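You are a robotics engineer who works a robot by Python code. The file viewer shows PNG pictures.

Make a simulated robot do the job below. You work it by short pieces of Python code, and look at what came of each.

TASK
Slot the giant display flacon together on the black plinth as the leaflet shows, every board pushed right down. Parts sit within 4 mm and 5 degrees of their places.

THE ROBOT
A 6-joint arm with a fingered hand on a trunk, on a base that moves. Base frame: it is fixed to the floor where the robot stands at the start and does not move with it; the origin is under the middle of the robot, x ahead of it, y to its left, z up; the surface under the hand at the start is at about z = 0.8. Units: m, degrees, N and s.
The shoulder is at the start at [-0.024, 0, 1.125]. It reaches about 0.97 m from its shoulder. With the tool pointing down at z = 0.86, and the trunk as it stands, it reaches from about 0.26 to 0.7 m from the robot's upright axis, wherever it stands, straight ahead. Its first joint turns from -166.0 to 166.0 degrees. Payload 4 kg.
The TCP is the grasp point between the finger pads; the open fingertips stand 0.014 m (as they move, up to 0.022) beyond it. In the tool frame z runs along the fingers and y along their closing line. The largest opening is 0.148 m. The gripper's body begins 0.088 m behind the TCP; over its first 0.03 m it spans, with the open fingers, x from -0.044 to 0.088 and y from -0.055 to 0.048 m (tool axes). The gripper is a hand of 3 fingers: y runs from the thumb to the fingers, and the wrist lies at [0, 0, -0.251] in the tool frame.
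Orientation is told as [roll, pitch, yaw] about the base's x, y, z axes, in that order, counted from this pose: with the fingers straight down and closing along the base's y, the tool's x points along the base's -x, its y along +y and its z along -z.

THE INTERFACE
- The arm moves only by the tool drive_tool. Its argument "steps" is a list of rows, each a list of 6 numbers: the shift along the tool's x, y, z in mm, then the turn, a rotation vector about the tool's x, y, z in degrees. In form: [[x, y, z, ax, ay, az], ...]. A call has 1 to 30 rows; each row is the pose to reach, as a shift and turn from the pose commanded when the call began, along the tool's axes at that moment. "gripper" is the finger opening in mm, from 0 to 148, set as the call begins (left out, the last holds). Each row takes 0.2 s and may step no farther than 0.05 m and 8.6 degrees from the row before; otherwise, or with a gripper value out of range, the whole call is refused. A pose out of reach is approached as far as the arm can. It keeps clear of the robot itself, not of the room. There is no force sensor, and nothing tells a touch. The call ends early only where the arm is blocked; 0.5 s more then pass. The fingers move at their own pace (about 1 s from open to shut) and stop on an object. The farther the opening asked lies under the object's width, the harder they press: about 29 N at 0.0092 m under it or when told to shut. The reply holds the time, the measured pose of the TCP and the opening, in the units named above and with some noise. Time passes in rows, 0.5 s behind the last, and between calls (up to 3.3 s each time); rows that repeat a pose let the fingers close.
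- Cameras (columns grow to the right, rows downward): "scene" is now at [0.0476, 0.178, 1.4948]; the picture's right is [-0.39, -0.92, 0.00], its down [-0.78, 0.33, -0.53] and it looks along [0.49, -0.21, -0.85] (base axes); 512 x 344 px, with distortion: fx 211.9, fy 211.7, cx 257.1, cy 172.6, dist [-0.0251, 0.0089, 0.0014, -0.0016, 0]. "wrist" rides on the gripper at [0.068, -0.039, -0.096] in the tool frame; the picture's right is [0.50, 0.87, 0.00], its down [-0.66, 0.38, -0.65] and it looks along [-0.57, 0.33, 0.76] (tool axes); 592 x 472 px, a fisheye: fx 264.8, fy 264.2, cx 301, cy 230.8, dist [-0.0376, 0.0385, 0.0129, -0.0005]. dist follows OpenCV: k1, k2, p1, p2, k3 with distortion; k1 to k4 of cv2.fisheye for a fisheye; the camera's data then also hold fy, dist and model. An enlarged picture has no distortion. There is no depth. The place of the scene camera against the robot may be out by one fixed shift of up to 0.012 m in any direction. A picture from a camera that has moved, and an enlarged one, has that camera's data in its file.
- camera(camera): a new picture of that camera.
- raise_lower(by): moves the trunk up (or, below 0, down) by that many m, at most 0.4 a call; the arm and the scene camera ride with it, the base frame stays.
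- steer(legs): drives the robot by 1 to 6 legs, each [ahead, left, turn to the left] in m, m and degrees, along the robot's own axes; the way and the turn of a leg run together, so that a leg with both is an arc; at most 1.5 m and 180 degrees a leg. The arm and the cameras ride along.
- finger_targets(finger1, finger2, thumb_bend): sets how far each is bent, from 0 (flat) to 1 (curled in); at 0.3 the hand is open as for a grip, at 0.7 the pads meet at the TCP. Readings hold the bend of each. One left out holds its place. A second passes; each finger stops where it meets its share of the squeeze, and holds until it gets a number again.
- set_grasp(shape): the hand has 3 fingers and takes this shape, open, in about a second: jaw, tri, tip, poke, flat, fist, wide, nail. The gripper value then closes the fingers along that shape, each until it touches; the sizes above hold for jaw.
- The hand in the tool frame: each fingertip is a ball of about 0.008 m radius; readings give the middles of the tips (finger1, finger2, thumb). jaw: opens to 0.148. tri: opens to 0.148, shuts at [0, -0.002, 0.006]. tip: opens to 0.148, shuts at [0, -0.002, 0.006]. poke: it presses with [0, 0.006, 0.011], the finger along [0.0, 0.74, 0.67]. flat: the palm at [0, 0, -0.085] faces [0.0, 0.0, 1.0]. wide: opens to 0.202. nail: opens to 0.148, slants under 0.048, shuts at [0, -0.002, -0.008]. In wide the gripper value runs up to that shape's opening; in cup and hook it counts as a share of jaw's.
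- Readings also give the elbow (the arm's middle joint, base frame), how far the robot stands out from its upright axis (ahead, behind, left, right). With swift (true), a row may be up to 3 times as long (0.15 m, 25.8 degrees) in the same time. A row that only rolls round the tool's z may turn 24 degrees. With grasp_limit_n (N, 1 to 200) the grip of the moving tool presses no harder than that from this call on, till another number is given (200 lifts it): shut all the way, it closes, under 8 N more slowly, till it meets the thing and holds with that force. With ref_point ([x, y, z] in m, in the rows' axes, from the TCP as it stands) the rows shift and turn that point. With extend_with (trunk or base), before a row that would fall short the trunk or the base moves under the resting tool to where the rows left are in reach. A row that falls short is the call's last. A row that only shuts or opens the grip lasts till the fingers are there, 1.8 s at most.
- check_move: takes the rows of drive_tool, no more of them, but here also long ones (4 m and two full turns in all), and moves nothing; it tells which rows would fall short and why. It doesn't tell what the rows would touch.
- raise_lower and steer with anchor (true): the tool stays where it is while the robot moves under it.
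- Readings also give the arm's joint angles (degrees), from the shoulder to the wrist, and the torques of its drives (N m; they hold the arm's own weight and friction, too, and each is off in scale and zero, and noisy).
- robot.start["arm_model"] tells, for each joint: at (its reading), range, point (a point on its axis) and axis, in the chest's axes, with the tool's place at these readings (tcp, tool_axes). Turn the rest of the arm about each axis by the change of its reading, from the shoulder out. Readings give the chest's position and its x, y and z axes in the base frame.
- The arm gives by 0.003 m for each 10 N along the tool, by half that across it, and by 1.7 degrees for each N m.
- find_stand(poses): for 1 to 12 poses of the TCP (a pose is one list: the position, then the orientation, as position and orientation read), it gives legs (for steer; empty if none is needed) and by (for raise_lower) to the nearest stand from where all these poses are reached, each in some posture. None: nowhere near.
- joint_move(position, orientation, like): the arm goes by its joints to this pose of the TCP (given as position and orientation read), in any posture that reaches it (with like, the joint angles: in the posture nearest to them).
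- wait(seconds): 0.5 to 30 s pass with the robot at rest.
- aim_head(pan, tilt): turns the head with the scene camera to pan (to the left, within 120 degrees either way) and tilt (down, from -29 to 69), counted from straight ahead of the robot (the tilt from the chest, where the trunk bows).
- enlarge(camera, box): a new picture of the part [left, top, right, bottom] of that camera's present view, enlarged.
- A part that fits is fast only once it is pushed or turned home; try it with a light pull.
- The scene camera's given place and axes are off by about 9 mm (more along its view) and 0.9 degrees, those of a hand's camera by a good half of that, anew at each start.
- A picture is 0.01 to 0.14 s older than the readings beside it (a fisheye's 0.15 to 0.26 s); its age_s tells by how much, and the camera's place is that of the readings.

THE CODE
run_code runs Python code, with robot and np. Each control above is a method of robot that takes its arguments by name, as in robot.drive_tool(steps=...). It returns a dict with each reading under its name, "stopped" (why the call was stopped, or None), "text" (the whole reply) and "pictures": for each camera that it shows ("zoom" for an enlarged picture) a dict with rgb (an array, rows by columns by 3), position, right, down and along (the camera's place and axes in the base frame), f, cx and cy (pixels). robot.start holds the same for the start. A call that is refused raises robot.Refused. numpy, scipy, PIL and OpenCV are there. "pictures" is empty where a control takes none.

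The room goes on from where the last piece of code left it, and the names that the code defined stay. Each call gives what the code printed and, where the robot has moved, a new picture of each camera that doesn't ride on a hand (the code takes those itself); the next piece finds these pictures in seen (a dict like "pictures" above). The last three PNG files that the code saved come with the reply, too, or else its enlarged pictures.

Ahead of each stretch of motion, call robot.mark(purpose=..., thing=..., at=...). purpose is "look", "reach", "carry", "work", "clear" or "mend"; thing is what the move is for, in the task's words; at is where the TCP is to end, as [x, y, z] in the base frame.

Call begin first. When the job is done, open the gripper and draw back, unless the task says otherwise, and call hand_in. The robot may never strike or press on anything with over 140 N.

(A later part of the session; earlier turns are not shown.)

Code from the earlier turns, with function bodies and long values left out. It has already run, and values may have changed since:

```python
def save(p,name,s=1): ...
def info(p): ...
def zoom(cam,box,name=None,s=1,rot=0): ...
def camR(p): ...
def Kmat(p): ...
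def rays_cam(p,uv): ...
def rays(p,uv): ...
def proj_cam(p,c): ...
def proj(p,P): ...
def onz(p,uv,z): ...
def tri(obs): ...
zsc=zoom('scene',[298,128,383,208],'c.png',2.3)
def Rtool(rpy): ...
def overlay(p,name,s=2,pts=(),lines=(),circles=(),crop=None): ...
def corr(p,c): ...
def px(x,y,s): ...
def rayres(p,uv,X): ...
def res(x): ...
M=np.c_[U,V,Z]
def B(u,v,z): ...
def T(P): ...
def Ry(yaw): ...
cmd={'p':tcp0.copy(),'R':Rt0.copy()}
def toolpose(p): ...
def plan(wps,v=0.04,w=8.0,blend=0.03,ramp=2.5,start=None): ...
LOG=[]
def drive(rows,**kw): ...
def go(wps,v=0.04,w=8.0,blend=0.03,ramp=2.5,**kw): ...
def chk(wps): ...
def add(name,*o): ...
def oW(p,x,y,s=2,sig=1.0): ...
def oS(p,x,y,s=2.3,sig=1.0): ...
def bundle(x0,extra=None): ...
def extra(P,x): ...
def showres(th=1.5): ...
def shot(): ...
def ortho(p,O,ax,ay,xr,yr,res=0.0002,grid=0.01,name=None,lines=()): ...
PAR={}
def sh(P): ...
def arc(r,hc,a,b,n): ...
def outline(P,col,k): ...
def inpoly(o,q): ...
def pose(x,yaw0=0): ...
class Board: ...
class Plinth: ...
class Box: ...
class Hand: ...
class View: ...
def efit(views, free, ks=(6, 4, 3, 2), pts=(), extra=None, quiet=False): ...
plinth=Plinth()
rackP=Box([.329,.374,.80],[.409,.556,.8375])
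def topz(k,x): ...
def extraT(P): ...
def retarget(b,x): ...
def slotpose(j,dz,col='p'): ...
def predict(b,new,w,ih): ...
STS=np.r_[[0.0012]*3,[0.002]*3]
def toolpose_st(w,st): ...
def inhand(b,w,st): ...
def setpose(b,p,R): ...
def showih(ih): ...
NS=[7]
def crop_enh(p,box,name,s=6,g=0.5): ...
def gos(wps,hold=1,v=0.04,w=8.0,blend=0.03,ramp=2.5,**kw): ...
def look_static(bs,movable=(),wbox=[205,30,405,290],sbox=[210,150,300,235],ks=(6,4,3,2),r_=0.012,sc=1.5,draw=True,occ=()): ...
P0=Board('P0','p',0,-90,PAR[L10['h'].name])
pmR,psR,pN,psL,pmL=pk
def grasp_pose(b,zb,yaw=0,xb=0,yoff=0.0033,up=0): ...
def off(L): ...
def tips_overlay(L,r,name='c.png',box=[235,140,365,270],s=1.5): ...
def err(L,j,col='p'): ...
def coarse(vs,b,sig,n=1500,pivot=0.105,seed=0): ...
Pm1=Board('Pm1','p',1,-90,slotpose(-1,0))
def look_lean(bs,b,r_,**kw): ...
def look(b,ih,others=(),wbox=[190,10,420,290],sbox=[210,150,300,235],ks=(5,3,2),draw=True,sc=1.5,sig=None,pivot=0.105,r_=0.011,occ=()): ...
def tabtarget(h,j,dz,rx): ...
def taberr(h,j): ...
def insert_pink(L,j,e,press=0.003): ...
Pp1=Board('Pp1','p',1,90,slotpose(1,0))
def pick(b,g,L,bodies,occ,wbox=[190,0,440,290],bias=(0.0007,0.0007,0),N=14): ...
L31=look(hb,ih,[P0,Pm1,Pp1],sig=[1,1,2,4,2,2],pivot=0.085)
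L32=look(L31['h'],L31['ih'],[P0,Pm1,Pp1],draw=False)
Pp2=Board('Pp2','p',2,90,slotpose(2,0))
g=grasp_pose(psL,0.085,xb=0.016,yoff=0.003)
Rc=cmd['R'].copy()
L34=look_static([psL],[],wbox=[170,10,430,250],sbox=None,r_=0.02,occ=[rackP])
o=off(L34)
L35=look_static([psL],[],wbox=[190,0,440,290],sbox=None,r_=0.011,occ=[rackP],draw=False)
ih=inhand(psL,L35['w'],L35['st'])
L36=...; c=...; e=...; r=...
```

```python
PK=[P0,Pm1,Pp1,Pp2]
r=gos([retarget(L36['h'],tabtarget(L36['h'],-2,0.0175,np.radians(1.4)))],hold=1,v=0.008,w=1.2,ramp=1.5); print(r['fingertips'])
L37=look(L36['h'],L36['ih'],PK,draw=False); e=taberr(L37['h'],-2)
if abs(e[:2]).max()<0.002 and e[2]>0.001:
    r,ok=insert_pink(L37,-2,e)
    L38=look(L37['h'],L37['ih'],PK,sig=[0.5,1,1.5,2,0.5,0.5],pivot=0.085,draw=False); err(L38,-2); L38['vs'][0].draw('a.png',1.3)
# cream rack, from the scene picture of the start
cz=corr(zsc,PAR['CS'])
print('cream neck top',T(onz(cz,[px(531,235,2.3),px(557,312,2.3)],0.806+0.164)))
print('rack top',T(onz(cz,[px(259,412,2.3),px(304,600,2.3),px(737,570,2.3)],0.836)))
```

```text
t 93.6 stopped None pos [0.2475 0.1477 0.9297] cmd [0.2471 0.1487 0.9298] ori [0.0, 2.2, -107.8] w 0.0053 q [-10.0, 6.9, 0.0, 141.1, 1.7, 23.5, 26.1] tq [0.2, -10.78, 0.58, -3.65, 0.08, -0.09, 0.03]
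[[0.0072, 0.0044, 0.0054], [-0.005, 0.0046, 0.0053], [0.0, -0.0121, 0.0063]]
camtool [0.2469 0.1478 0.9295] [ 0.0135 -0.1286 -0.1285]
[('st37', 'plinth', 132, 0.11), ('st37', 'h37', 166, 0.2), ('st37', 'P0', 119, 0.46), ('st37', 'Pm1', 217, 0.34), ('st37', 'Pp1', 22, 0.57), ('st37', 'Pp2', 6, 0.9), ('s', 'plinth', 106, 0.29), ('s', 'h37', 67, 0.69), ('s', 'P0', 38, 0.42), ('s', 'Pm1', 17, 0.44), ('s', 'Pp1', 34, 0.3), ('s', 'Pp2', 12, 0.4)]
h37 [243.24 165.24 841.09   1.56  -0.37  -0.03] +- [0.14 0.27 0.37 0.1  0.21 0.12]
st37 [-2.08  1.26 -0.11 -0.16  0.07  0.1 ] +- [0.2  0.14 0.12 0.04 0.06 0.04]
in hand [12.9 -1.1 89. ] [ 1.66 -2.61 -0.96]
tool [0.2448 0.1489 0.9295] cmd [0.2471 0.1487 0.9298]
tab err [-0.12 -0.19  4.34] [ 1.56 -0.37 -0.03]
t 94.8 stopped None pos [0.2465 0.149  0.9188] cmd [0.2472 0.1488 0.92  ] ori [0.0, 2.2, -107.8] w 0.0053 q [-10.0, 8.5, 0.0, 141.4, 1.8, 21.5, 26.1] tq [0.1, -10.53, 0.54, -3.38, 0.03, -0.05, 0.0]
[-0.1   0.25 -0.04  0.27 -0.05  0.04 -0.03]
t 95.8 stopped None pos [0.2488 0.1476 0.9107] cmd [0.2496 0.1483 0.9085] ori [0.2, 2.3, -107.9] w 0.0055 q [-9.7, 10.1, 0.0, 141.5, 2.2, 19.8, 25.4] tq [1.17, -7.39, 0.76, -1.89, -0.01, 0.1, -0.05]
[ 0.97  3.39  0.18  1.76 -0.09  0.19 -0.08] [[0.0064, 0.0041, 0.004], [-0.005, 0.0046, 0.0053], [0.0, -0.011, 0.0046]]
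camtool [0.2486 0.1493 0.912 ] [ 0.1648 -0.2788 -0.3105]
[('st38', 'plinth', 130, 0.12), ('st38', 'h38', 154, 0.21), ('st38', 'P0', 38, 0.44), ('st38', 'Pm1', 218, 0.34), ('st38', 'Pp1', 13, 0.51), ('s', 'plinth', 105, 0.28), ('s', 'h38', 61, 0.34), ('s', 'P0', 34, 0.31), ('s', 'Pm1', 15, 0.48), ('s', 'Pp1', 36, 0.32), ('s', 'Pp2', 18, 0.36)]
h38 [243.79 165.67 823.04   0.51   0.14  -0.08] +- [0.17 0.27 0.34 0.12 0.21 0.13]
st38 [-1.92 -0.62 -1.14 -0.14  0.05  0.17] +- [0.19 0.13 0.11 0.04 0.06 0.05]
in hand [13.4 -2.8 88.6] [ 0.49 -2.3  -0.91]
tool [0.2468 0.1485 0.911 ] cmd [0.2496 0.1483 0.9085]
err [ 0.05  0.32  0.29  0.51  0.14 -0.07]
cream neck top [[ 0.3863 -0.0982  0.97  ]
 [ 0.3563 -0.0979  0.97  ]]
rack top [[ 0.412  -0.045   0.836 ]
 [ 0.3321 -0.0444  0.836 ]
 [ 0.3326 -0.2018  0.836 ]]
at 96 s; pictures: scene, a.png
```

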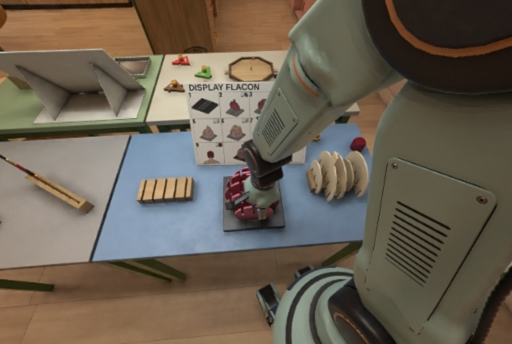

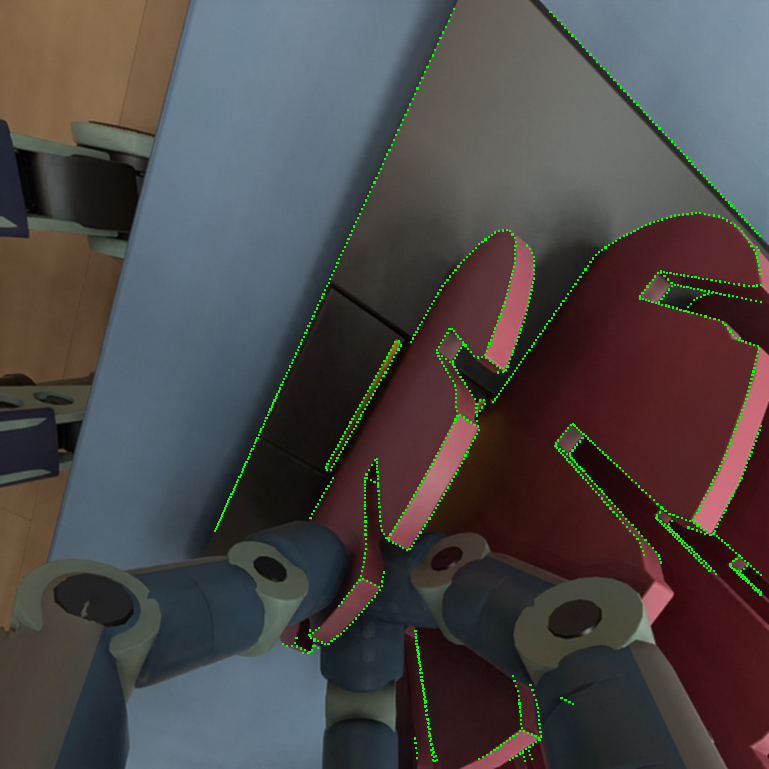

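```python
Pm2=Board('Pm2','p',2,-90,slotpose(-2,0)); PK=[Pm2,Pm1,P0,Pp1,Pp2]
rackC=Box([.332,-.223,.80],[.412,-.044,.836])
ck=[Board(n,'c',k,0,[.372,-.0615-.036*i,.806,0,0,0]) for i,(n,k) in enumerate([('csL',2),('cN',0),('cmL',1),('csR',2),('cmR',1)])]
csL,cN,cmL,csR,cmR=ck
zsc2=zoom('scene',[298,138,383,208]); v_c=View(zsc,'s',None,ck,[rackC])
def ex(P):
    r=[]
    for a,b in zip(ck[:-1],ck[1:]): d=P[a.name]-P[b.name]; r+=[d[0]/0.0005,(d[1]-0.036)/0.0005,d[2]/0.0003]
    return r
efit([v_c],{**{b.name:(None,np.r_[[0.004]*3,[0.004]*3]) for b in ck},'gap':(None,0.003)},ks=(6,4,3,2),extra=ex)
v_c.draw('a.png',2.3)
```

```text
[('s', 'csL', 58, 0.14), ('s', 'cN', 132, 0.23), ('s', 'cmL', 79, 0.18), ('s', 'csR', 43, 0.19), ('s', 'cmR', 100, 0.21)]
csL [371.56 -62.43 807.14   0.    -0.     0.05] +- [0.67 0.49 1.   0.19 0.22 0.19]
cN [371.57 -98.43 807.14  -0.05   0.02   0.03] +- [0.63 0.5  0.97 0.13 0.16 0.14]
cmL [ 371.51 -134.42  807.12   -0.01   -0.01   -0.01] +- [0.61 0.58 0.96 0.16 0.22 0.18]
csR [ 371.49 -170.43  807.12   -0.01   -0.02   -0.  ] +- [0.63 0.63 0.96 0.19 0.22 0.21]
cmR [ 371.63 -206.41  807.15   -0.05    0.03    0.04] +- [0.63 0.67 0.97 0.17 0.22 0.17]
gap [0.17] +- [0.64]
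at 96 s; pictures: a.png
```

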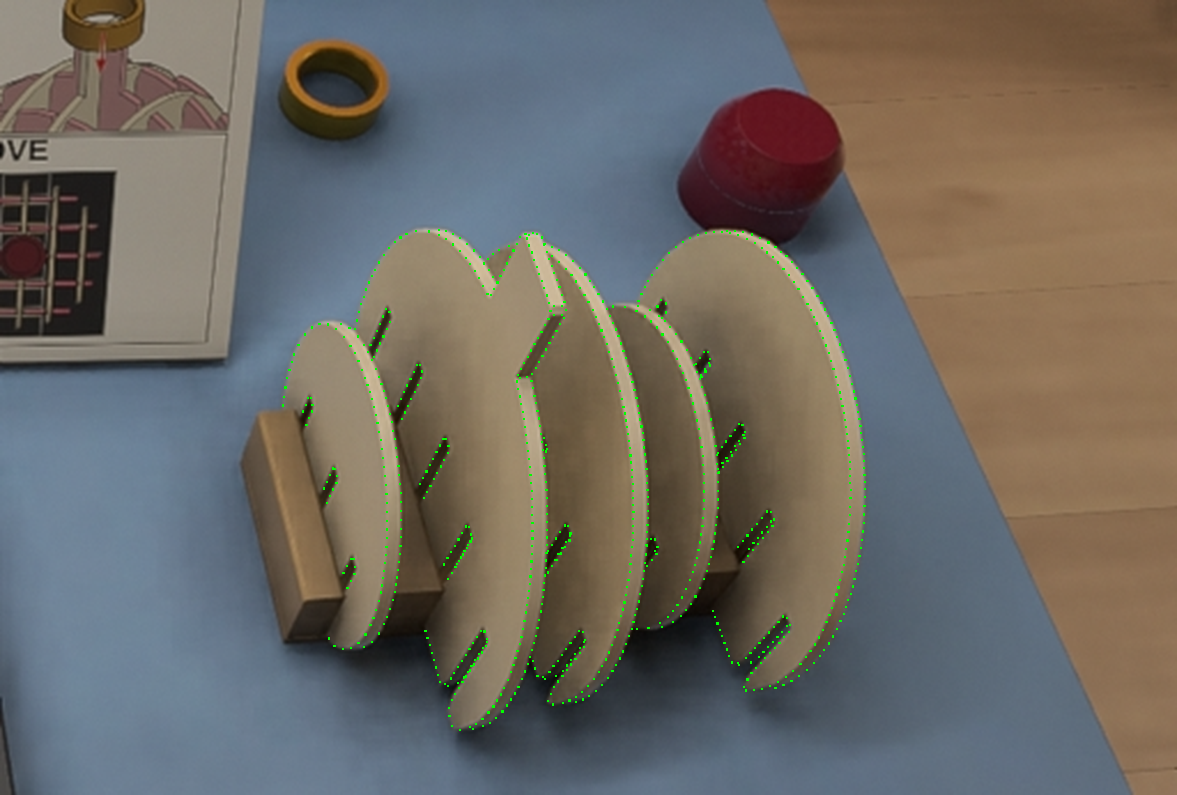

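```python
g=grasp_pose(cN,0.154,xb=0.0,yoff=0.003)
robot.mark(purpose='clear',thing='small pink board',at=(cmd['p']+[0,0,0.065]).tolist())
r=drive([[0]*6],gripper=24); print(r['fingertips'])
c=cmd['p'].copy(); Rc=cmd['R'].copy()
wp=[(c+M@[-0.004,0,0.095],Rc),(B(.335,-.04,1.02),Ry(-10)),(g[0]+M@[0.001,0.002,0.032],g[1])]
chk(wp+[g,(g[0]+[0,0,.19],g[1]),(B(.312,.168,1.16),Ry(0)),(B(.312,.168,1.0),Ry(0))])
robot.mark(purpose='reach',thing='cream neck board',at=g[0].tolist())
r=gos(wp,v=0.04,w=8,blend=0.03,ramp=3)
L39=look_static(ck,[],wbox=[150,0,430,260],sbox=None,r_=0.02,occ=[rackC])
zs=zoom('scene',[210,150,300,235]); View(zs,'s',None,[plinth]+PK).draw('b.png',1.8)
```

```text
t 97.1 stopped None pos [0.248  0.147  0.9094] cmd [0.2496 0.1483 0.9085] ori [0.0, 2.2, -107.8] w 0.024 q [-9.6, 10.5, 0.0, 141.6, 2.1, 19.4, 25.4] tq [0.24, -11.0, 0.42, -3.31, 0.04, -0.03, -0.02]
[[0.0167, 0.0099, 0.0058], [-0.0181, 0.0101, 0.006], [0.0004, -0.0203, 0.0061]]
every row is in reach
fingertips at the last pose, as now bent (base frame): [[0.336, 0.074, 0.994], [0.368, 0.063, 0.994], [0.343, 0.04, 0.994]]
t 101.0 stopped None pos [ 0.3727 -0.0948  0.9988] cmd [ 0.3726 -0.0933  0.9991] ori [0.1, 0.2, -18.8] w 0.0246 q [32.6, 9.6, 0.0, 120.5, 6.0, 43.8, -107.8] tq [0.88, -11.92, 0.32, -5.47, -0.04, -0.12, 0.06]
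camtool [ 0.3711 -0.0952  0.9982] [ 0.1605  0.2796 -0.3931]
[('st39', 'csL', 55, 0.11), ('st39', 'cN', 119, 0.19), ('st39', 'cmL', 106, 0.18), ('st39', 'csR', 77, 0.1), ('st39', 'cmR', 169, 0.23)]
st39 [-2.06  0.5   0.76 -0.04  0.06  0.11] +- [0.36 0.19 0.15 0.05 0.08 0.05]
tool [ 0.3688 -0.0947  0.9988] cmd [ 0.3726 -0.0933  0.9991]
at 101 s; pictures: scene, a.png, b.png
```

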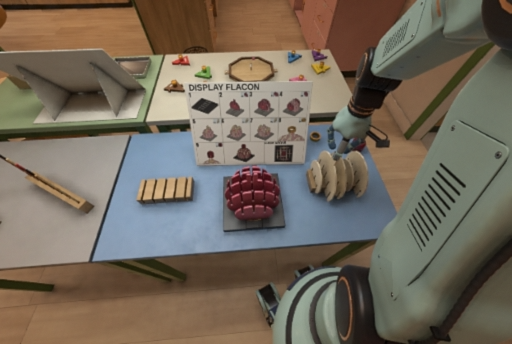

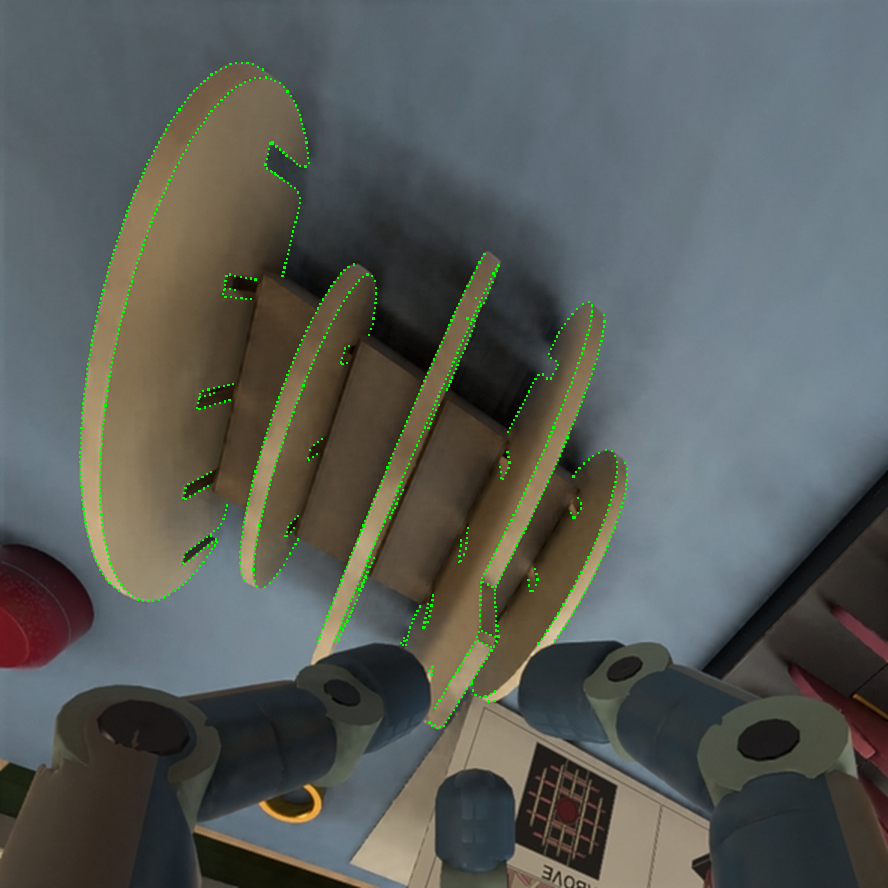

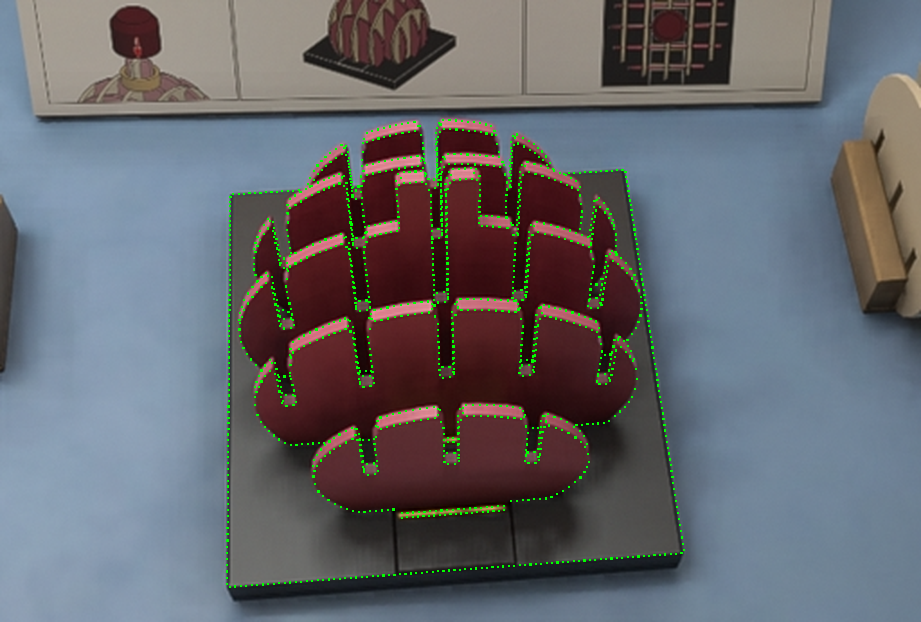

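```python
zsP=zs; vP=View(zsP,'s',None,[plinth]+PK)
efit([vP],{b.name:(np.array(slotpose(j,0)),np.r_[0.0005,0.001,0.0002,0.01,0.002,0.005]) for j,b in zip(range(-2,3),PK)},ks=(3,2))
r,L40,ih=pick(cN,g,L39,ck,[rackC],wbox=[150,0,430,280],bias=(0,0,0))
if 0.002<r['gripper_width']<0.007 and abs(ih[0][0])<0.003:
    robot.mark(purpose='carry',thing='cream neck board',at=B(.312,.168,1.003).tolist())
    c=T(cmd['p'])
    r=gos([(B(c[0],c[1],1.115),Ry(0)),(B(.328,.07,1.168),Ry(0)),(B(.314,.166,1.160),Ry(0))],hold=2,v=0.035,w=7.5,blend=0.04,ramp=4)
    print(r['fingertips'],r['bend'])
    hb=Board('hb','c',0,0,np.zeros(6))
    L41=look(hb,ih,PK,sig=[1,1,2,4,2,2],pivot=0.154,wbox=[170,0,430,280],sbox=[205,115,305,235]); err(L41,0,'c')
else: tips_overlay(L40,r)
```

```text
[('s', 'plinth', 126, 0.22), ('s', 'Pm2', 92, 0.34), ('s', 'Pm1', 147, 0.38), ('s', 'P0', 169, 0.39), ('s', 'Pp1', 126, 0.37), ('s', 'Pp2', 70, 0.3)]
Pm2 [243.77 165.35 822.76  -0.19  -0.     0.05] +- [0.29 0.24 0.2  0.25 0.11 0.22]
Pm1 [277.87 165.06 822.75  -0.04   0.01   0.01] +- [0.3  0.2  0.2  0.2  0.11 0.18]
P0 [311.9  165.13 822.76  -0.05   0.01   0.03] +- [0.36 0.21 0.2  0.2  0.1  0.2 ]
Pp1 [345.85 165.2  822.75   0.11   0.    -0.01] +- [0.41 0.21 0.2  0.26 0.11 0.23]
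Pp2 [379.8  165.03 822.77   0.22  -0.01  -0.02] +- [0.43 0.25 0.2  0.33 0.11 0.27]
t 102.3 stopped None pos [ 0.3768 -0.0935  0.9673] cmd [ 0.3754 -0.0939  0.9674] ori [0.1, 0.3, -19.0] w 0.0246 q [32.0, 13.4, 0.0, 121.4, 6.4, 39.1, -107.8] tq [1.3, -13.78, 0.65, -5.21, 0.09, -0.05, 0.04]
t 103.6 stopped None pos [ 0.3768 -0.0936  0.9674] cmd [ 0.3754 -0.0939  0.9674] ori [0.1, 0.2, -19.0] w 0.0047 q [32.0, 13.4, 0.0, 121.4, 6.4, 39.1, -107.8] tq [1.24, -12.97, 0.68, -4.97, 0.07, -0.06, 0.03]
[[0.0059, 0.0036, 0.0059], [-0.0057, 0.0037, 0.0054], [-0.0002, -0.0119, 0.0059]] [0.7, 0.7, 0.67]
camtool [ 0.3761 -0.0944  0.9676] [ 0.1981  0.2099 -0.32  ]
[('st40', 'csL', 48, 0.16), ('st40', 'cN', 134, 0.23), ('st40', 'cmL', 124, 0.29), ('st40', 'csR', 90, 0.17), ('st40', 'cmR', 172, 0.31)]
st40 [-2.94  0.87  0.22 -0.16  0.09 -0.02] +- [0.4  0.17 0.16 0.05 0.1  0.05]
cN [371.55 -98.56 807.1    0.23   0.07  -0.23] +- [0.42 0.26 1.3  0.16 0.35 0.15]
tool [ 0.373  -0.0938  0.9676] cmd [ 0.3754 -0.0939  0.9674]
in hand [  0.4  -4.6 160.5] [ 0.27 -0.29  0.08]
t 107.4 stopped None pos [0.3119 0.1652 1.1599] cmd [0.314 0.166 1.16 ] ori [0.0, 0.3, -19.0] w 0.0043 q [-9.7, -6.8, 0.0, 110.4, -1.3, 69.1, -60.9] tq [1.01, -9.6, 0.35, -6.4, 0.1, -0.1, 0.0]
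[[0.0051, 0.0041, 0.0047], [-0.0063, 0.0039, 0.0053], [-0.0001, -0.012, 0.0058]] [0.71, 0.71, 0.67]
camtool [0.3107 0.166  1.1608] [ 0.1073  0.2478 -0.3009]
[('st41', 'plinth', 166, 0.16), ('st41', 'h41', 156, 0.21), ('st41', 'Pm2', 36, 0.17), ('st41', 'Pm1', 73, 0.22), ('st41', 'P0', 101, 0.23), ('st41', 'Pp1', 91, 0.31), ('st41', 'Pp2', 46, 0.27), ('s', 'plinth', 90, 0.3), ('s', 'h41', 105, 0.48), ('s', 'Pm2', 73, 0.3), ('s', 'Pm1', 118, 0.35), ('s', 'P0', 126, 0.42), ('s', 'Pp1', 95, 0.41), ('s', 'Pp2', 44, 0.36)]
h41 [312.83 165.41 999.52   1.23  -0.87  -1.15] +- [0.35 0.17 0.8  0.08 0.24 0.11]
st41 [ 0.37  0.14 -1.17 -0.01 -0.02  0.03] +- [0.42 0.33 0.38 0.05 0.06 0.06]
in hand [ -2.5  -0.8 160.1] [ 1.22 -1.11 -0.87]
tool [0.3111 0.1662 1.1596] cmd [0.314 0.166 1.16 ]
err [  1.09   0.08 176.77   1.23  -0.87  -1.14]
at 107 s; pictures: scene, a.png, b.png
```

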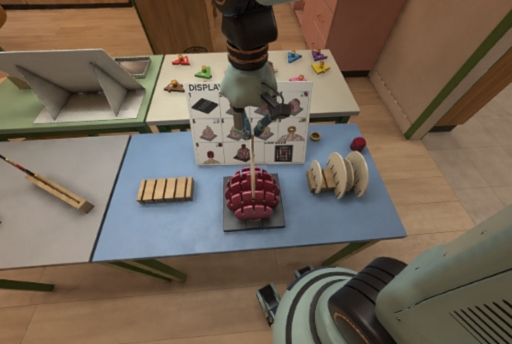

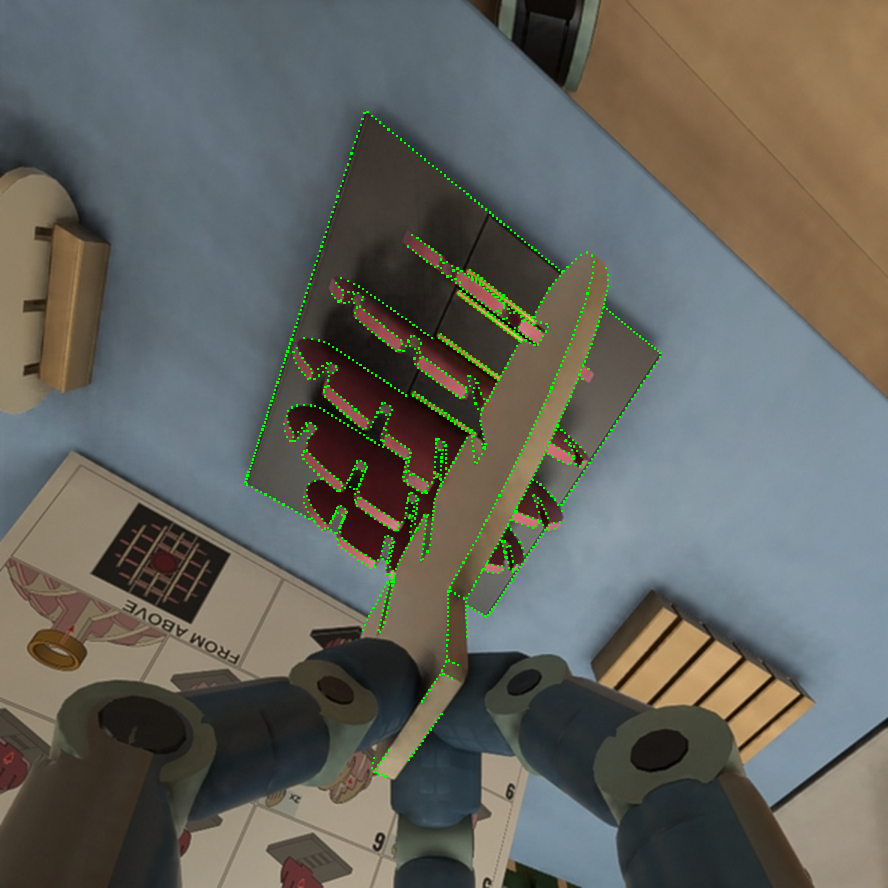

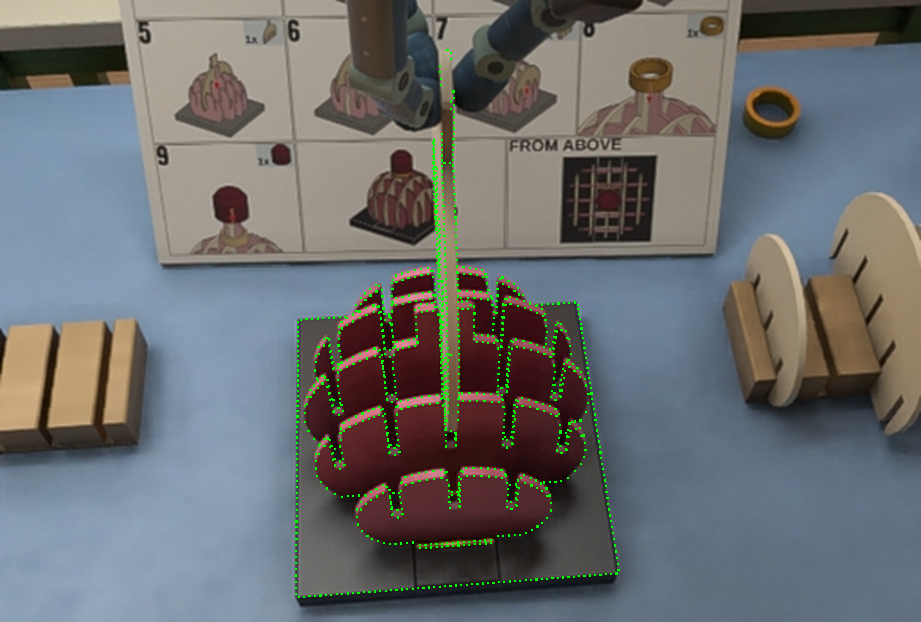

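```python
def cpose(j,d): x=np.array(slotpose(j,d,'c')); x[0]+=0.0001; x[1]-=0.00015; return x
def cerr(L,j): e=PAR[L['h'].name]-cpose(j,0); print('err',np.round(e*np.r_[[1000]*3,[57.3]*3],2)); return e
h=L41['h']
r=gos([retarget(h,cpose(0,0.169)),retarget(h,cpose(0,0.131))],hold=1,v=0.012,w=0.8,blend=0.003,ramp=1.5); print(r['fingertips'])
CWB=[170,0,430,280]; CSB=[205,125,305,235]
L42=look(h,L41['ih'],PK,pivot=0.154,wbox=CWB,sbox=CSB); e=cerr(L42,0)
```

```text
t 109.4 stopped None pos [0.3159 0.1689 1.1138] cmd [0.3154 0.1693 1.1141] ori [-0.9, 0.6, -17.7] w 0.0043 q [-10.3, -3.3, 0.0, 114.3, -2.1, 62.6, -61.2] tq [0.0, -10.66, 0.37, -6.43, 0.0, -0.07, 0.05]
[[0.0051, 0.0041, 0.0047], [-0.0063, 0.0039, 0.0053], [-0.0001, -0.012, 0.0058]]
camtool [0.3145 0.1699 1.1136] [ 0.2908 -0.1394 -0.208 ]
[('st42', 'plinth', 159, 0.13), ('st42', 'h42', 160, 0.19), ('st42', 'Pm2', 56, 0.45), ('st42', 'Pm1', 88, 0.18), ('st42', 'P0', 117, 0.61), ('st42', 'Pp1', 101, 0.4), ('st42', 'Pp2', 45, 0.24), ('s', 'plinth', 98, 0.24), ('s', 'h42', 104, 0.55), ('s', 'Pm2', 82, 0.28), ('s', 'Pm1', 125, 0.35), ('s', 'P0', 125, 0.33), ('s', 'Pp1', 96, 0.39), ('s', 'Pp2', 49, 0.31)]
h42 [314.64 165.45 953.29  -0.14  -0.36   0.22] +- [0.32 0.16 0.74 0.09 0.23 0.11]
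st42 [-0.11  0.04 -0.4  -0.02 -0.02  0.12] +- [0.35 0.32 0.32 0.05 0.06 0.06]
in hand [ -2.5  -2.  160. ] [ 0.78 -1.16 -0.84]
tool [0.3144 0.17   1.1133] cmd [0.3154 0.1693 1.1141]
err [  2.8    0.27 130.54  -0.14  -0.36   0.23]
at 109 s; pictures: scene, a.png, b.png
```

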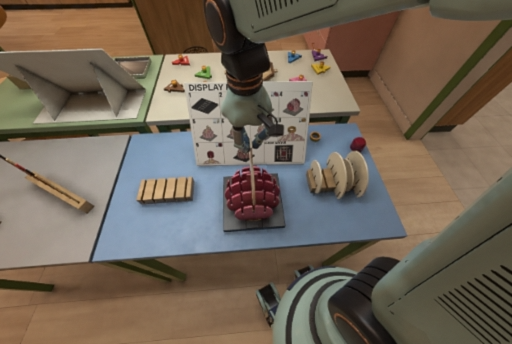

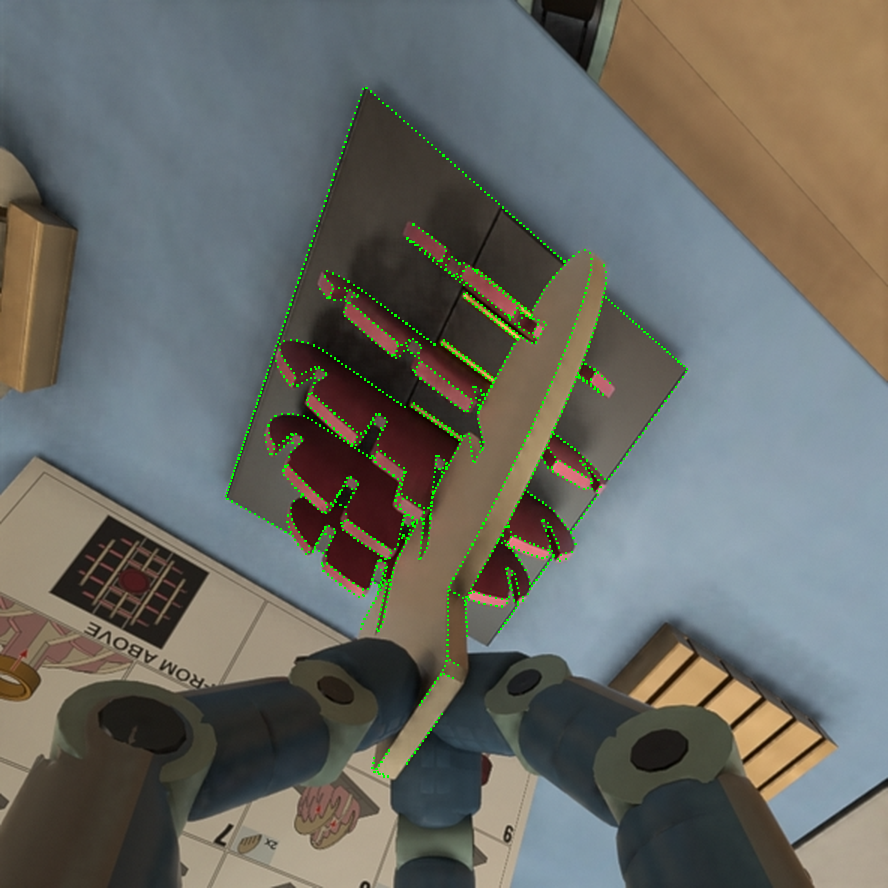

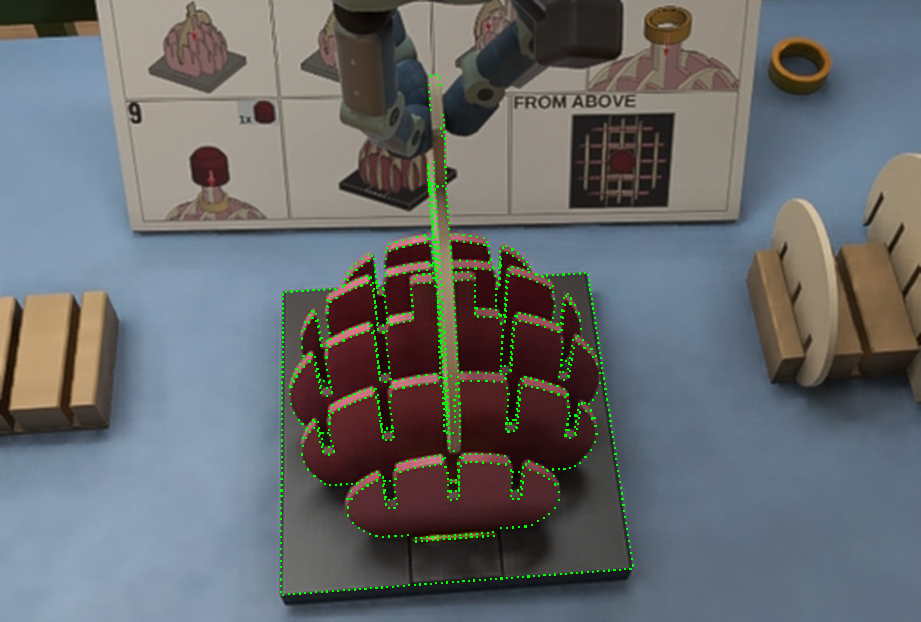

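```python
h=L42['h']
r=gos([retarget(h,cpose(0,0.124)),retarget(h,cpose(0,0.071))],hold=1,v=0.012,w=0.8,blend=0.003,ramp=1.5); print(r['fingertips'])
L43=look(h,L42['ih'],PK,pivot=0.154,wbox=CWB,sbox=CSB,draw=False); e=cerr(L43,0); L43['vs'][0].draw('a.png',1.6)
```

```text
t 111.3 stopped None pos [0.3131 0.1689 1.0539] cmd [0.3136 0.1686 1.0546] ori [-1.0, 1.2, -17.6] w 0.0043 q [-9.8, 0.9, 0.0, 120.2, -1.9, 53.0, -61.5] tq [0.34, -10.52, 0.47, -5.77, -0.02, -0.03, -0.02]
[[0.0051, 0.0041, 0.0047], [-0.0063, 0.0039, 0.0053], [-0.0001, -0.012, 0.0058]]
camtool [0.3114 0.1676 1.0541] [0.2357 0.1022 0.1527]
[('st43', 'plinth', 163, 0.12), ('st43', 'h43', 133, 0.2), ('st43', 'Pm2', 67, 0.42), ('st43', 'Pm1', 109, 0.22), ('st43', 'P0', 156, 0.31), ('st43', 'Pp1', 83, 0.39), ('st43', 'Pp2', 31, 0.37), ('s', 'plinth', 96, 0.27), ('s', 'h43', 75, 0.4), ('s', 'Pm2', 72, 0.3), ('s', 'Pm1', 122, 0.35), ('s', 'P0', 127, 0.32), ('s', 'Pp1', 96, 0.37), ('s', 'Pp2', 39, 0.5)]
h43 [310.74 165.52 893.73   0.53   0.02   0.15] +- [0.39 0.22 0.87 0.11 0.27 0.13]
st43 [-0.01  0.55 -0.13 -0.02 -0.02  0.04] +- [0.25 0.28 0.23 0.05 0.05 0.05]
in hand [ -3.1  -0.2 160.2] [ 1.44 -1.36 -0.95]
tool [0.3114 0.1682 1.054 ] cmd [0.3136 0.1686 1.0546]
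err [-1.1   0.35 70.98  0.53  0.02  0.16]
at 111 s; pictures: scene, a.png
```

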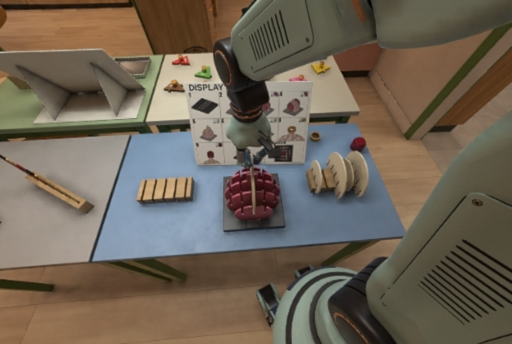

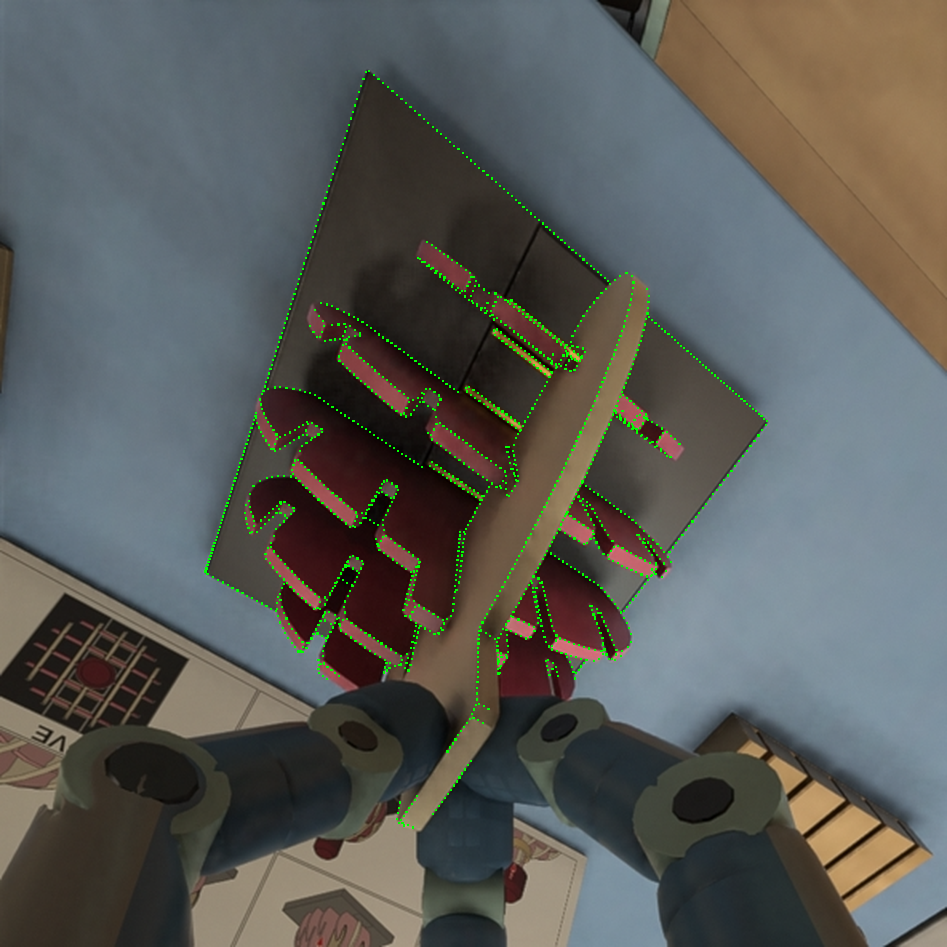

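```python
def descend(L,j,ds,gain=0.8,lim=2.2):
    e=PAR[L['h'].name]-cpose(j,0); base=cmd['p'].copy(); tq0=np.array(LOG[-1]['joint torques']); d=-gain*np.r_[e[:2],0]; first=True
    for dd in ds:
        wp=([(base+M@(d+[0,0,-0.004]),cmd['R'])] if first else [])+[(base+M@(d+[0,0,dd-e[2]]),cmd['R'])]; first=False
        r=gos(wp,hold=0,v=0.008,blend=0.002,ramp=1.2); dq=np.array(r['joint torques'])-tq0; print(dq,r['fingertips'])
        if dq[1]>lim: print('BLOCKED'); return r,False
    return r,True
r,ok=descend(L43,0,[0.055,0.040,0.020])
L44=look(L43['h'],L43['ih'],PK,pivot=0.154,wbox=CWB,sbox=CSB,sig=[1,1,3,1,1,1]); e=cerr(L44,0)
```

```text
t 112.4 stopped None pos [0.3156 0.1676 1.0388] cmd [0.3145 0.1683 1.0386] ori [-1.0, 1.2, -17.6] w 0.0043 q [-9.6, 2.4, 0.0, 121.3, -1.9, 50.3, -61.6] tq [0.13, -11.39, 0.53, -6.16, -0.04, 0.04, 0.02]
[-0.21 -0.87  0.06 -0.39 -0.02  0.07  0.04] [[0.0051, 0.0041, 0.0047], [-0.0063, 0.0039, 0.0053], [-0.0001, -0.012, 0.0058]]
t 113.5 stopped None pos [0.3136 0.1684 1.023 ] cmd [0.3145 0.1683 1.0236] ori [-1.0, 1.4, -17.7] w 0.0043 q [-9.7, 3.8, 0.0, 122.5, -2.0, 47.8, -61.4] tq [-0.26, -11.94, 0.54, -5.16, 0.04, -0.03, 0.03]
[-0.6  -1.42  0.07  0.61  0.06  0.    0.05] [[0.0051, 0.0041, 0.0047], [-0.0063, 0.0039, 0.0053], [-0.0001, -0.012, 0.0058]]
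t 114.6 stopped None pos [0.3129 0.1682 1.0025] cmd [0.3145 0.1683 1.0036] ori [-0.9, 1.3, -17.6] w 0.0043 q [-9.6, 5.8, 0.0, 123.8, -2.1, 44.4, -61.3] tq [0.3, -12.05, 0.61, -5.15, -0.06, 0.03, -0.04]
[-0.04 -1.53  0.14  0.62 -0.04  0.06 -0.02] [[0.0051, 0.0041, 0.0047], [-0.0063, 0.0039, 0.0053], [-0.0001, -0.012, 0.0058]]
camtool [0.3119 0.1688 1.0045] [0.129  0.1306 0.1737]
[('st44', 'plinth', 176, 0.24), ('st44', 'h44', 121, 0.22), ('st44', 'Pm2', 95, 0.33), ('st44', 'Pm1', 159, 0.3), ('st44', 'P0', 156, 0.32), ('st44', 'Pp1', 68, 0.4), ('st44', 'Pp2', 21, 0.16), ('s', 'plinth', 90, 0.25), ('s', 'h44', 54, 0.39), ('s', 'Pm2', 74, 0.34), ('s', 'Pm1', 124, 0.33), ('s', 'P0', 112, 0.36), ('s', 'Pp1', 52, 0.42), ('s', 'Pp2', 10, 0.58)]
h44 [311.84 165.95 843.88   0.61  -0.42  -0.03] +- [0.42 0.31 0.89 0.14 0.28 0.17]
st44 [-0.26 -0.27 -1.1   0.   -0.    0.01] +- [0.17 0.21 0.18 0.05 0.04 0.04]
in hand [ -4.    0.1 159.5] [ 1.61 -1.82 -1.13]
tool [0.3116 0.1686 1.0034] cmd [0.3145 0.1683 1.0036]
err [ 0.    0.77 21.13  0.61 -0.42 -0.02]
at 115 s; pictures: scene, a.png, b.png
```

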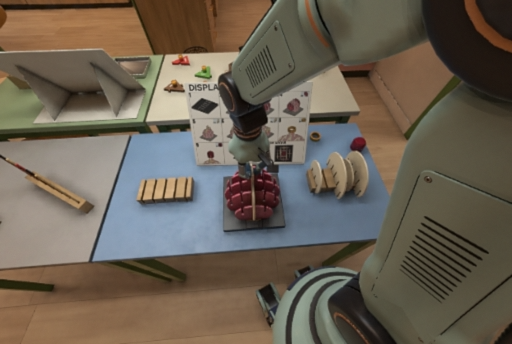

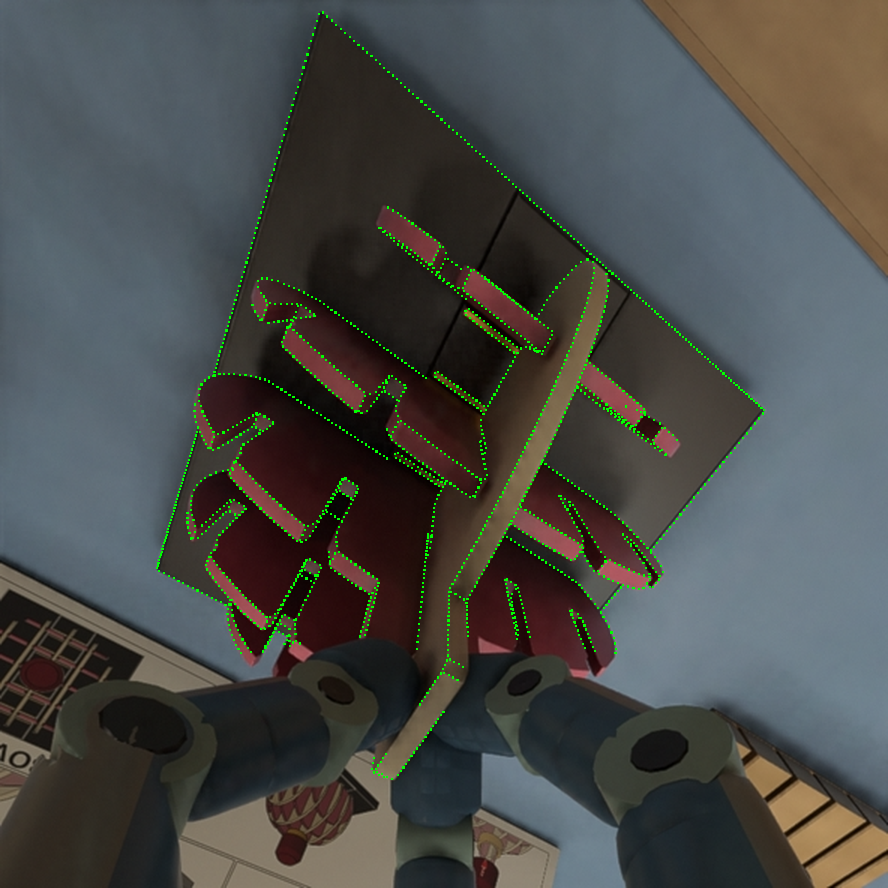

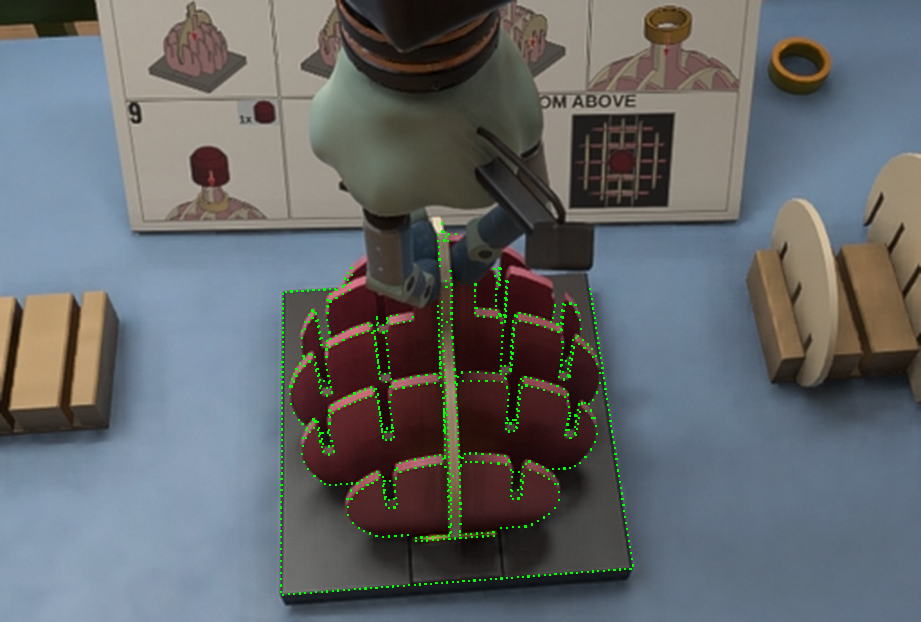

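```python
r=gos([(cmd['p']+[0,0,-0.0025],cmd['R'])],hold=0,v=0.003,ramp=1)
r=drive([[0]*6],gripper=14); print(r['fingertips'])
C0=Board('C0','c',0,0,cpose(0,0.003))
def look_c(bs,b,r_,sig=[0.5,0.5,6,0.5,0.7,0.3],wbox=CWB,sbox=CSB,draw=True):
    n=NS[0]; NS[0]+=1; st='st%d'%n
    w=shot(); z=zoom('wrist',wbox); H=Hand(*toolpose(w),r_)
    vs=[View(z,'w',st,bs,[H])]+([View(zoom('scene',sbox),'s',None,bs,[H])] if sbox else [])
    efit([View(z,'w',st,[x for x in bs if x is not b],[H,b])],{st:(0,STS)},ks=(8,5,3),quiet=True)
    x0=PAR[b.name].copy(); coarse(vs,b,sig,pivot=0,n=800)
    x0[2]=PAR[b.name][2]
    efit(vs,{b.name:(x0,np.r_[0.0007,0.0007,0.02,0.01,0.015,0.01]),st:(0,STS)},ks=(5,3,2)); print('tool',T(toolpose_st(w,st)[0]),'cmd',T(cmd['p']))
    if draw: vs[0].draw('a.png',1.5)
    return dict(w=w,st=st,vs=vs,h=b)
L45=look_c([plinth]+PK+[C0],C0,0.015); cerr(L45,0);
```

```text
t 115.3 stopped None pos [0.3131 0.1671 1.0001] cmd [0.3145 0.1683 1.0011] ori [-0.9, 1.3, -17.6] w 0.0043 q [-9.6, 6.2, 0.0, 123.8, -2.1, 44.1, -61.4] tq [0.75, -11.38, 0.76, -5.33, -0.09, 0.08, -0.02]
t 116.6 stopped None pos [0.3134 0.1668 1.0004] cmd [0.3145 0.1683 1.0011] ori [-0.9, 1.3, -17.6] w 0.0139 q [-9.5, 6.2, 0.0, 123.8, -2.2, 44.1, -61.3] tq [-0.32, -11.34, 0.6, -5.36, 0.08, -0.06, 0.03]
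[[0.0118, 0.0083, 0.0057], [-0.0122, 0.0064, 0.0043], [0.0004, -0.0155, 0.0061]]
camtool [0.3127 0.1669 1.0001] [0.2148 0.0583 0.086 ]
[('st45', 'plinth', 169, 0.37), ('st45', 'Pm2', 100, 0.85), ('st45', 'Pm1', 167, 0.38), ('st45', 'P0', 148, 0.67), ('st45', 'Pp1', 76, 0.47), ('st45', 'Pp2', 14, 0.2), ('st45', 'C0', 107, 0.2), ('s', 'plinth', 89, 0.35), ('s', 'Pm2', 79, 0.33), ('s', 'Pm1', 129, 0.37), ('s', 'P0', 113, 0.53), ('s', 'Pp1', 52, 0.42), ('s', 'Pp2', 13, 0.37), ('s', 'C0', 47, 0.37)]
C0 [312.13 164.8  822.23  -0.11  -0.04  -0.22] +- [0.39 0.3  1.01 0.13 0.26 0.17]
st45 [-0.98  1.18 -0.05 -0.06 -0.16  0.07] +- [0.18 0.21 0.2  0.05 0.04 0.04]
tool [0.312  0.1681 1.0002] cmd [0.3145 0.1683 1.0011]
err [ 0.29 -0.38 -0.52 -0.11 -0.04 -0.21]
at 117 s; pictures: scene, a.png
```

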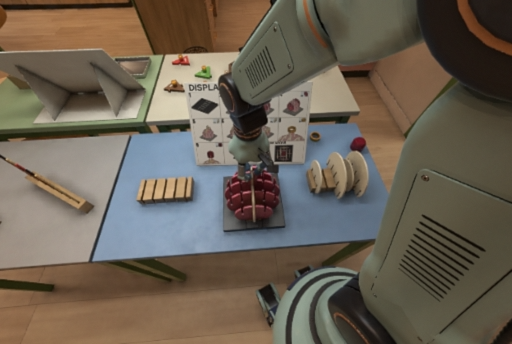

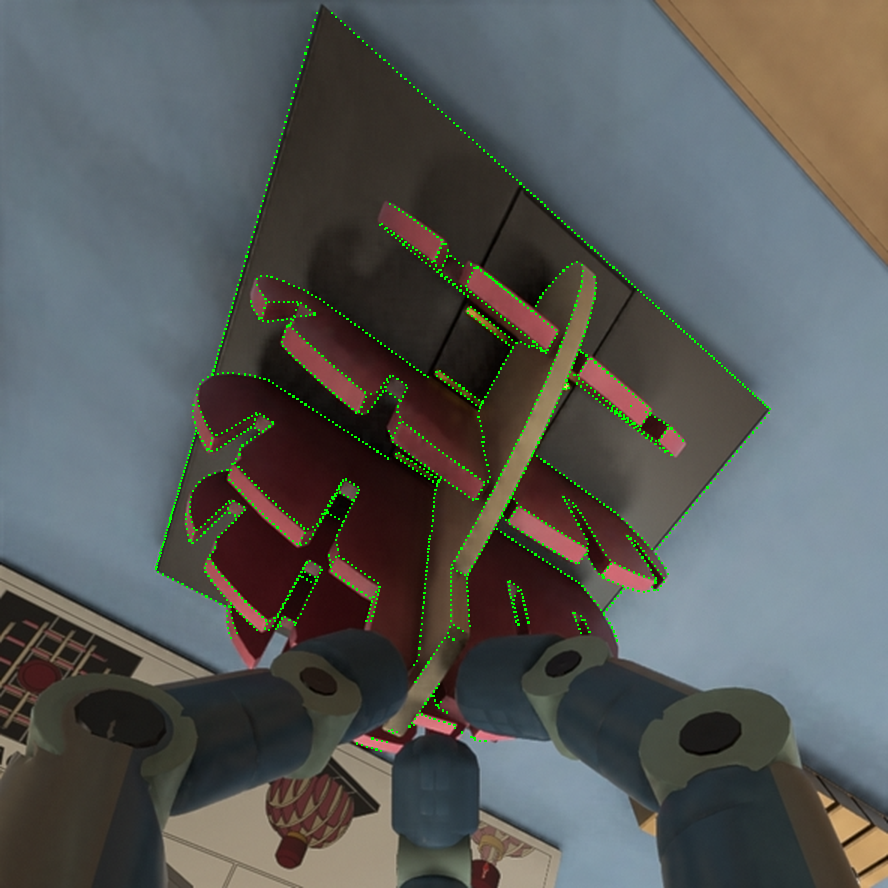

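```python
c=cmd['p'].copy(); Rc=cmd['R'].copy(); tq0=np.array(r['joint torques'])
robot.mark(purpose='work',thing='cream neck board, push right down',at=(c+M@[0,-0.0104,-0.005]).tolist())
r=gos([(c+M@[0,-0.004,0.003],Rc),(c+M@[0,-0.0104,0.003],Rc),(c+M@[0,-0.0104,-0.0055],Rc)],hold=0,v=0.005,blend=0.003,ramp=1.2); print(np.array(r['joint torques'])-tq0,r['fingertips'])
zoom('wrist',[230,140,370,280],'b.png',1.2)
PAR['C0']=cpose(0,0); PAR['C0'][1]-=0.0002; BUILT=PK+[C0]
g=grasp_pose(cmL,0.1135,xb=0.0,yoff=0.003)
c=cmd['p'].copy()
robot.mark(purpose='reach',thing='middle-sized cream board',at=g[0].tolist())
r=gos([(c+M@[0,0,0.03],Rc),(B(.36,-.08,1.0),Ry(0)),(g[0]+M@[0.002,0.003,0.032],g[1])],v=0.04,w=8,blend=0.02,ramp=3,gripper=24)
L46=look_static([csL,cmL,csR,cmR],[],wbox=[150,0,430,260],sbox=None,r_=0.02,occ=[rackC])
```

```text
t 118.1 stopped None pos [0.3135 0.1583 0.9995] cmd [0.3145 0.1579 0.9956] ori [-0.6, 0.9, -17.6] w 0.0152 q [-8.0, 5.5, 0.0, 125.0, -1.7, 43.1, -63.2] tq [0.67, -6.29, 0.79, -0.93, -0.14, 0.39, -0.01]
[ 0.99  5.05  0.19  4.43 -0.22  0.45 -0.04] [[0.0127, 0.0076, 0.0057], [-0.0122, 0.0064, 0.0043], [0.0004, -0.0155, 0.0061]]
t 121.0 stopped None pos [ 0.3743 -0.1285  0.9602] cmd [ 0.3735 -0.1284  0.9586] ori [0.0, 0.0, -18.7] w 0.0234 q [36.8, 15.4, 0.0, 120.6, 7.4, 38.1, -113.9] tq [1.94, -13.2, 0.87, -5.31, -0.1, -0.12, 0.02]
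camtool [ 0.3723 -0.1289  0.9599] [0.0516 0.1864 0.1463]
[('st46', 'csL', 42, 0.1), ('st46', 'cmL', 109, 0.29), ('st46', 'csR', 72, 0.16), ('st46', 'cmR', 169, 0.22)]
st46 [-1.71  0.32 -0.94  0.03  0.07  0.02] +- [0.4  0.18 0.18 0.06 0.1  0.05]
tool [ 0.3704 -0.1286  0.9589] cmd [ 0.3735 -0.1284  0.9586]
at 121 s; pictures: scene, b.png, a.png
```

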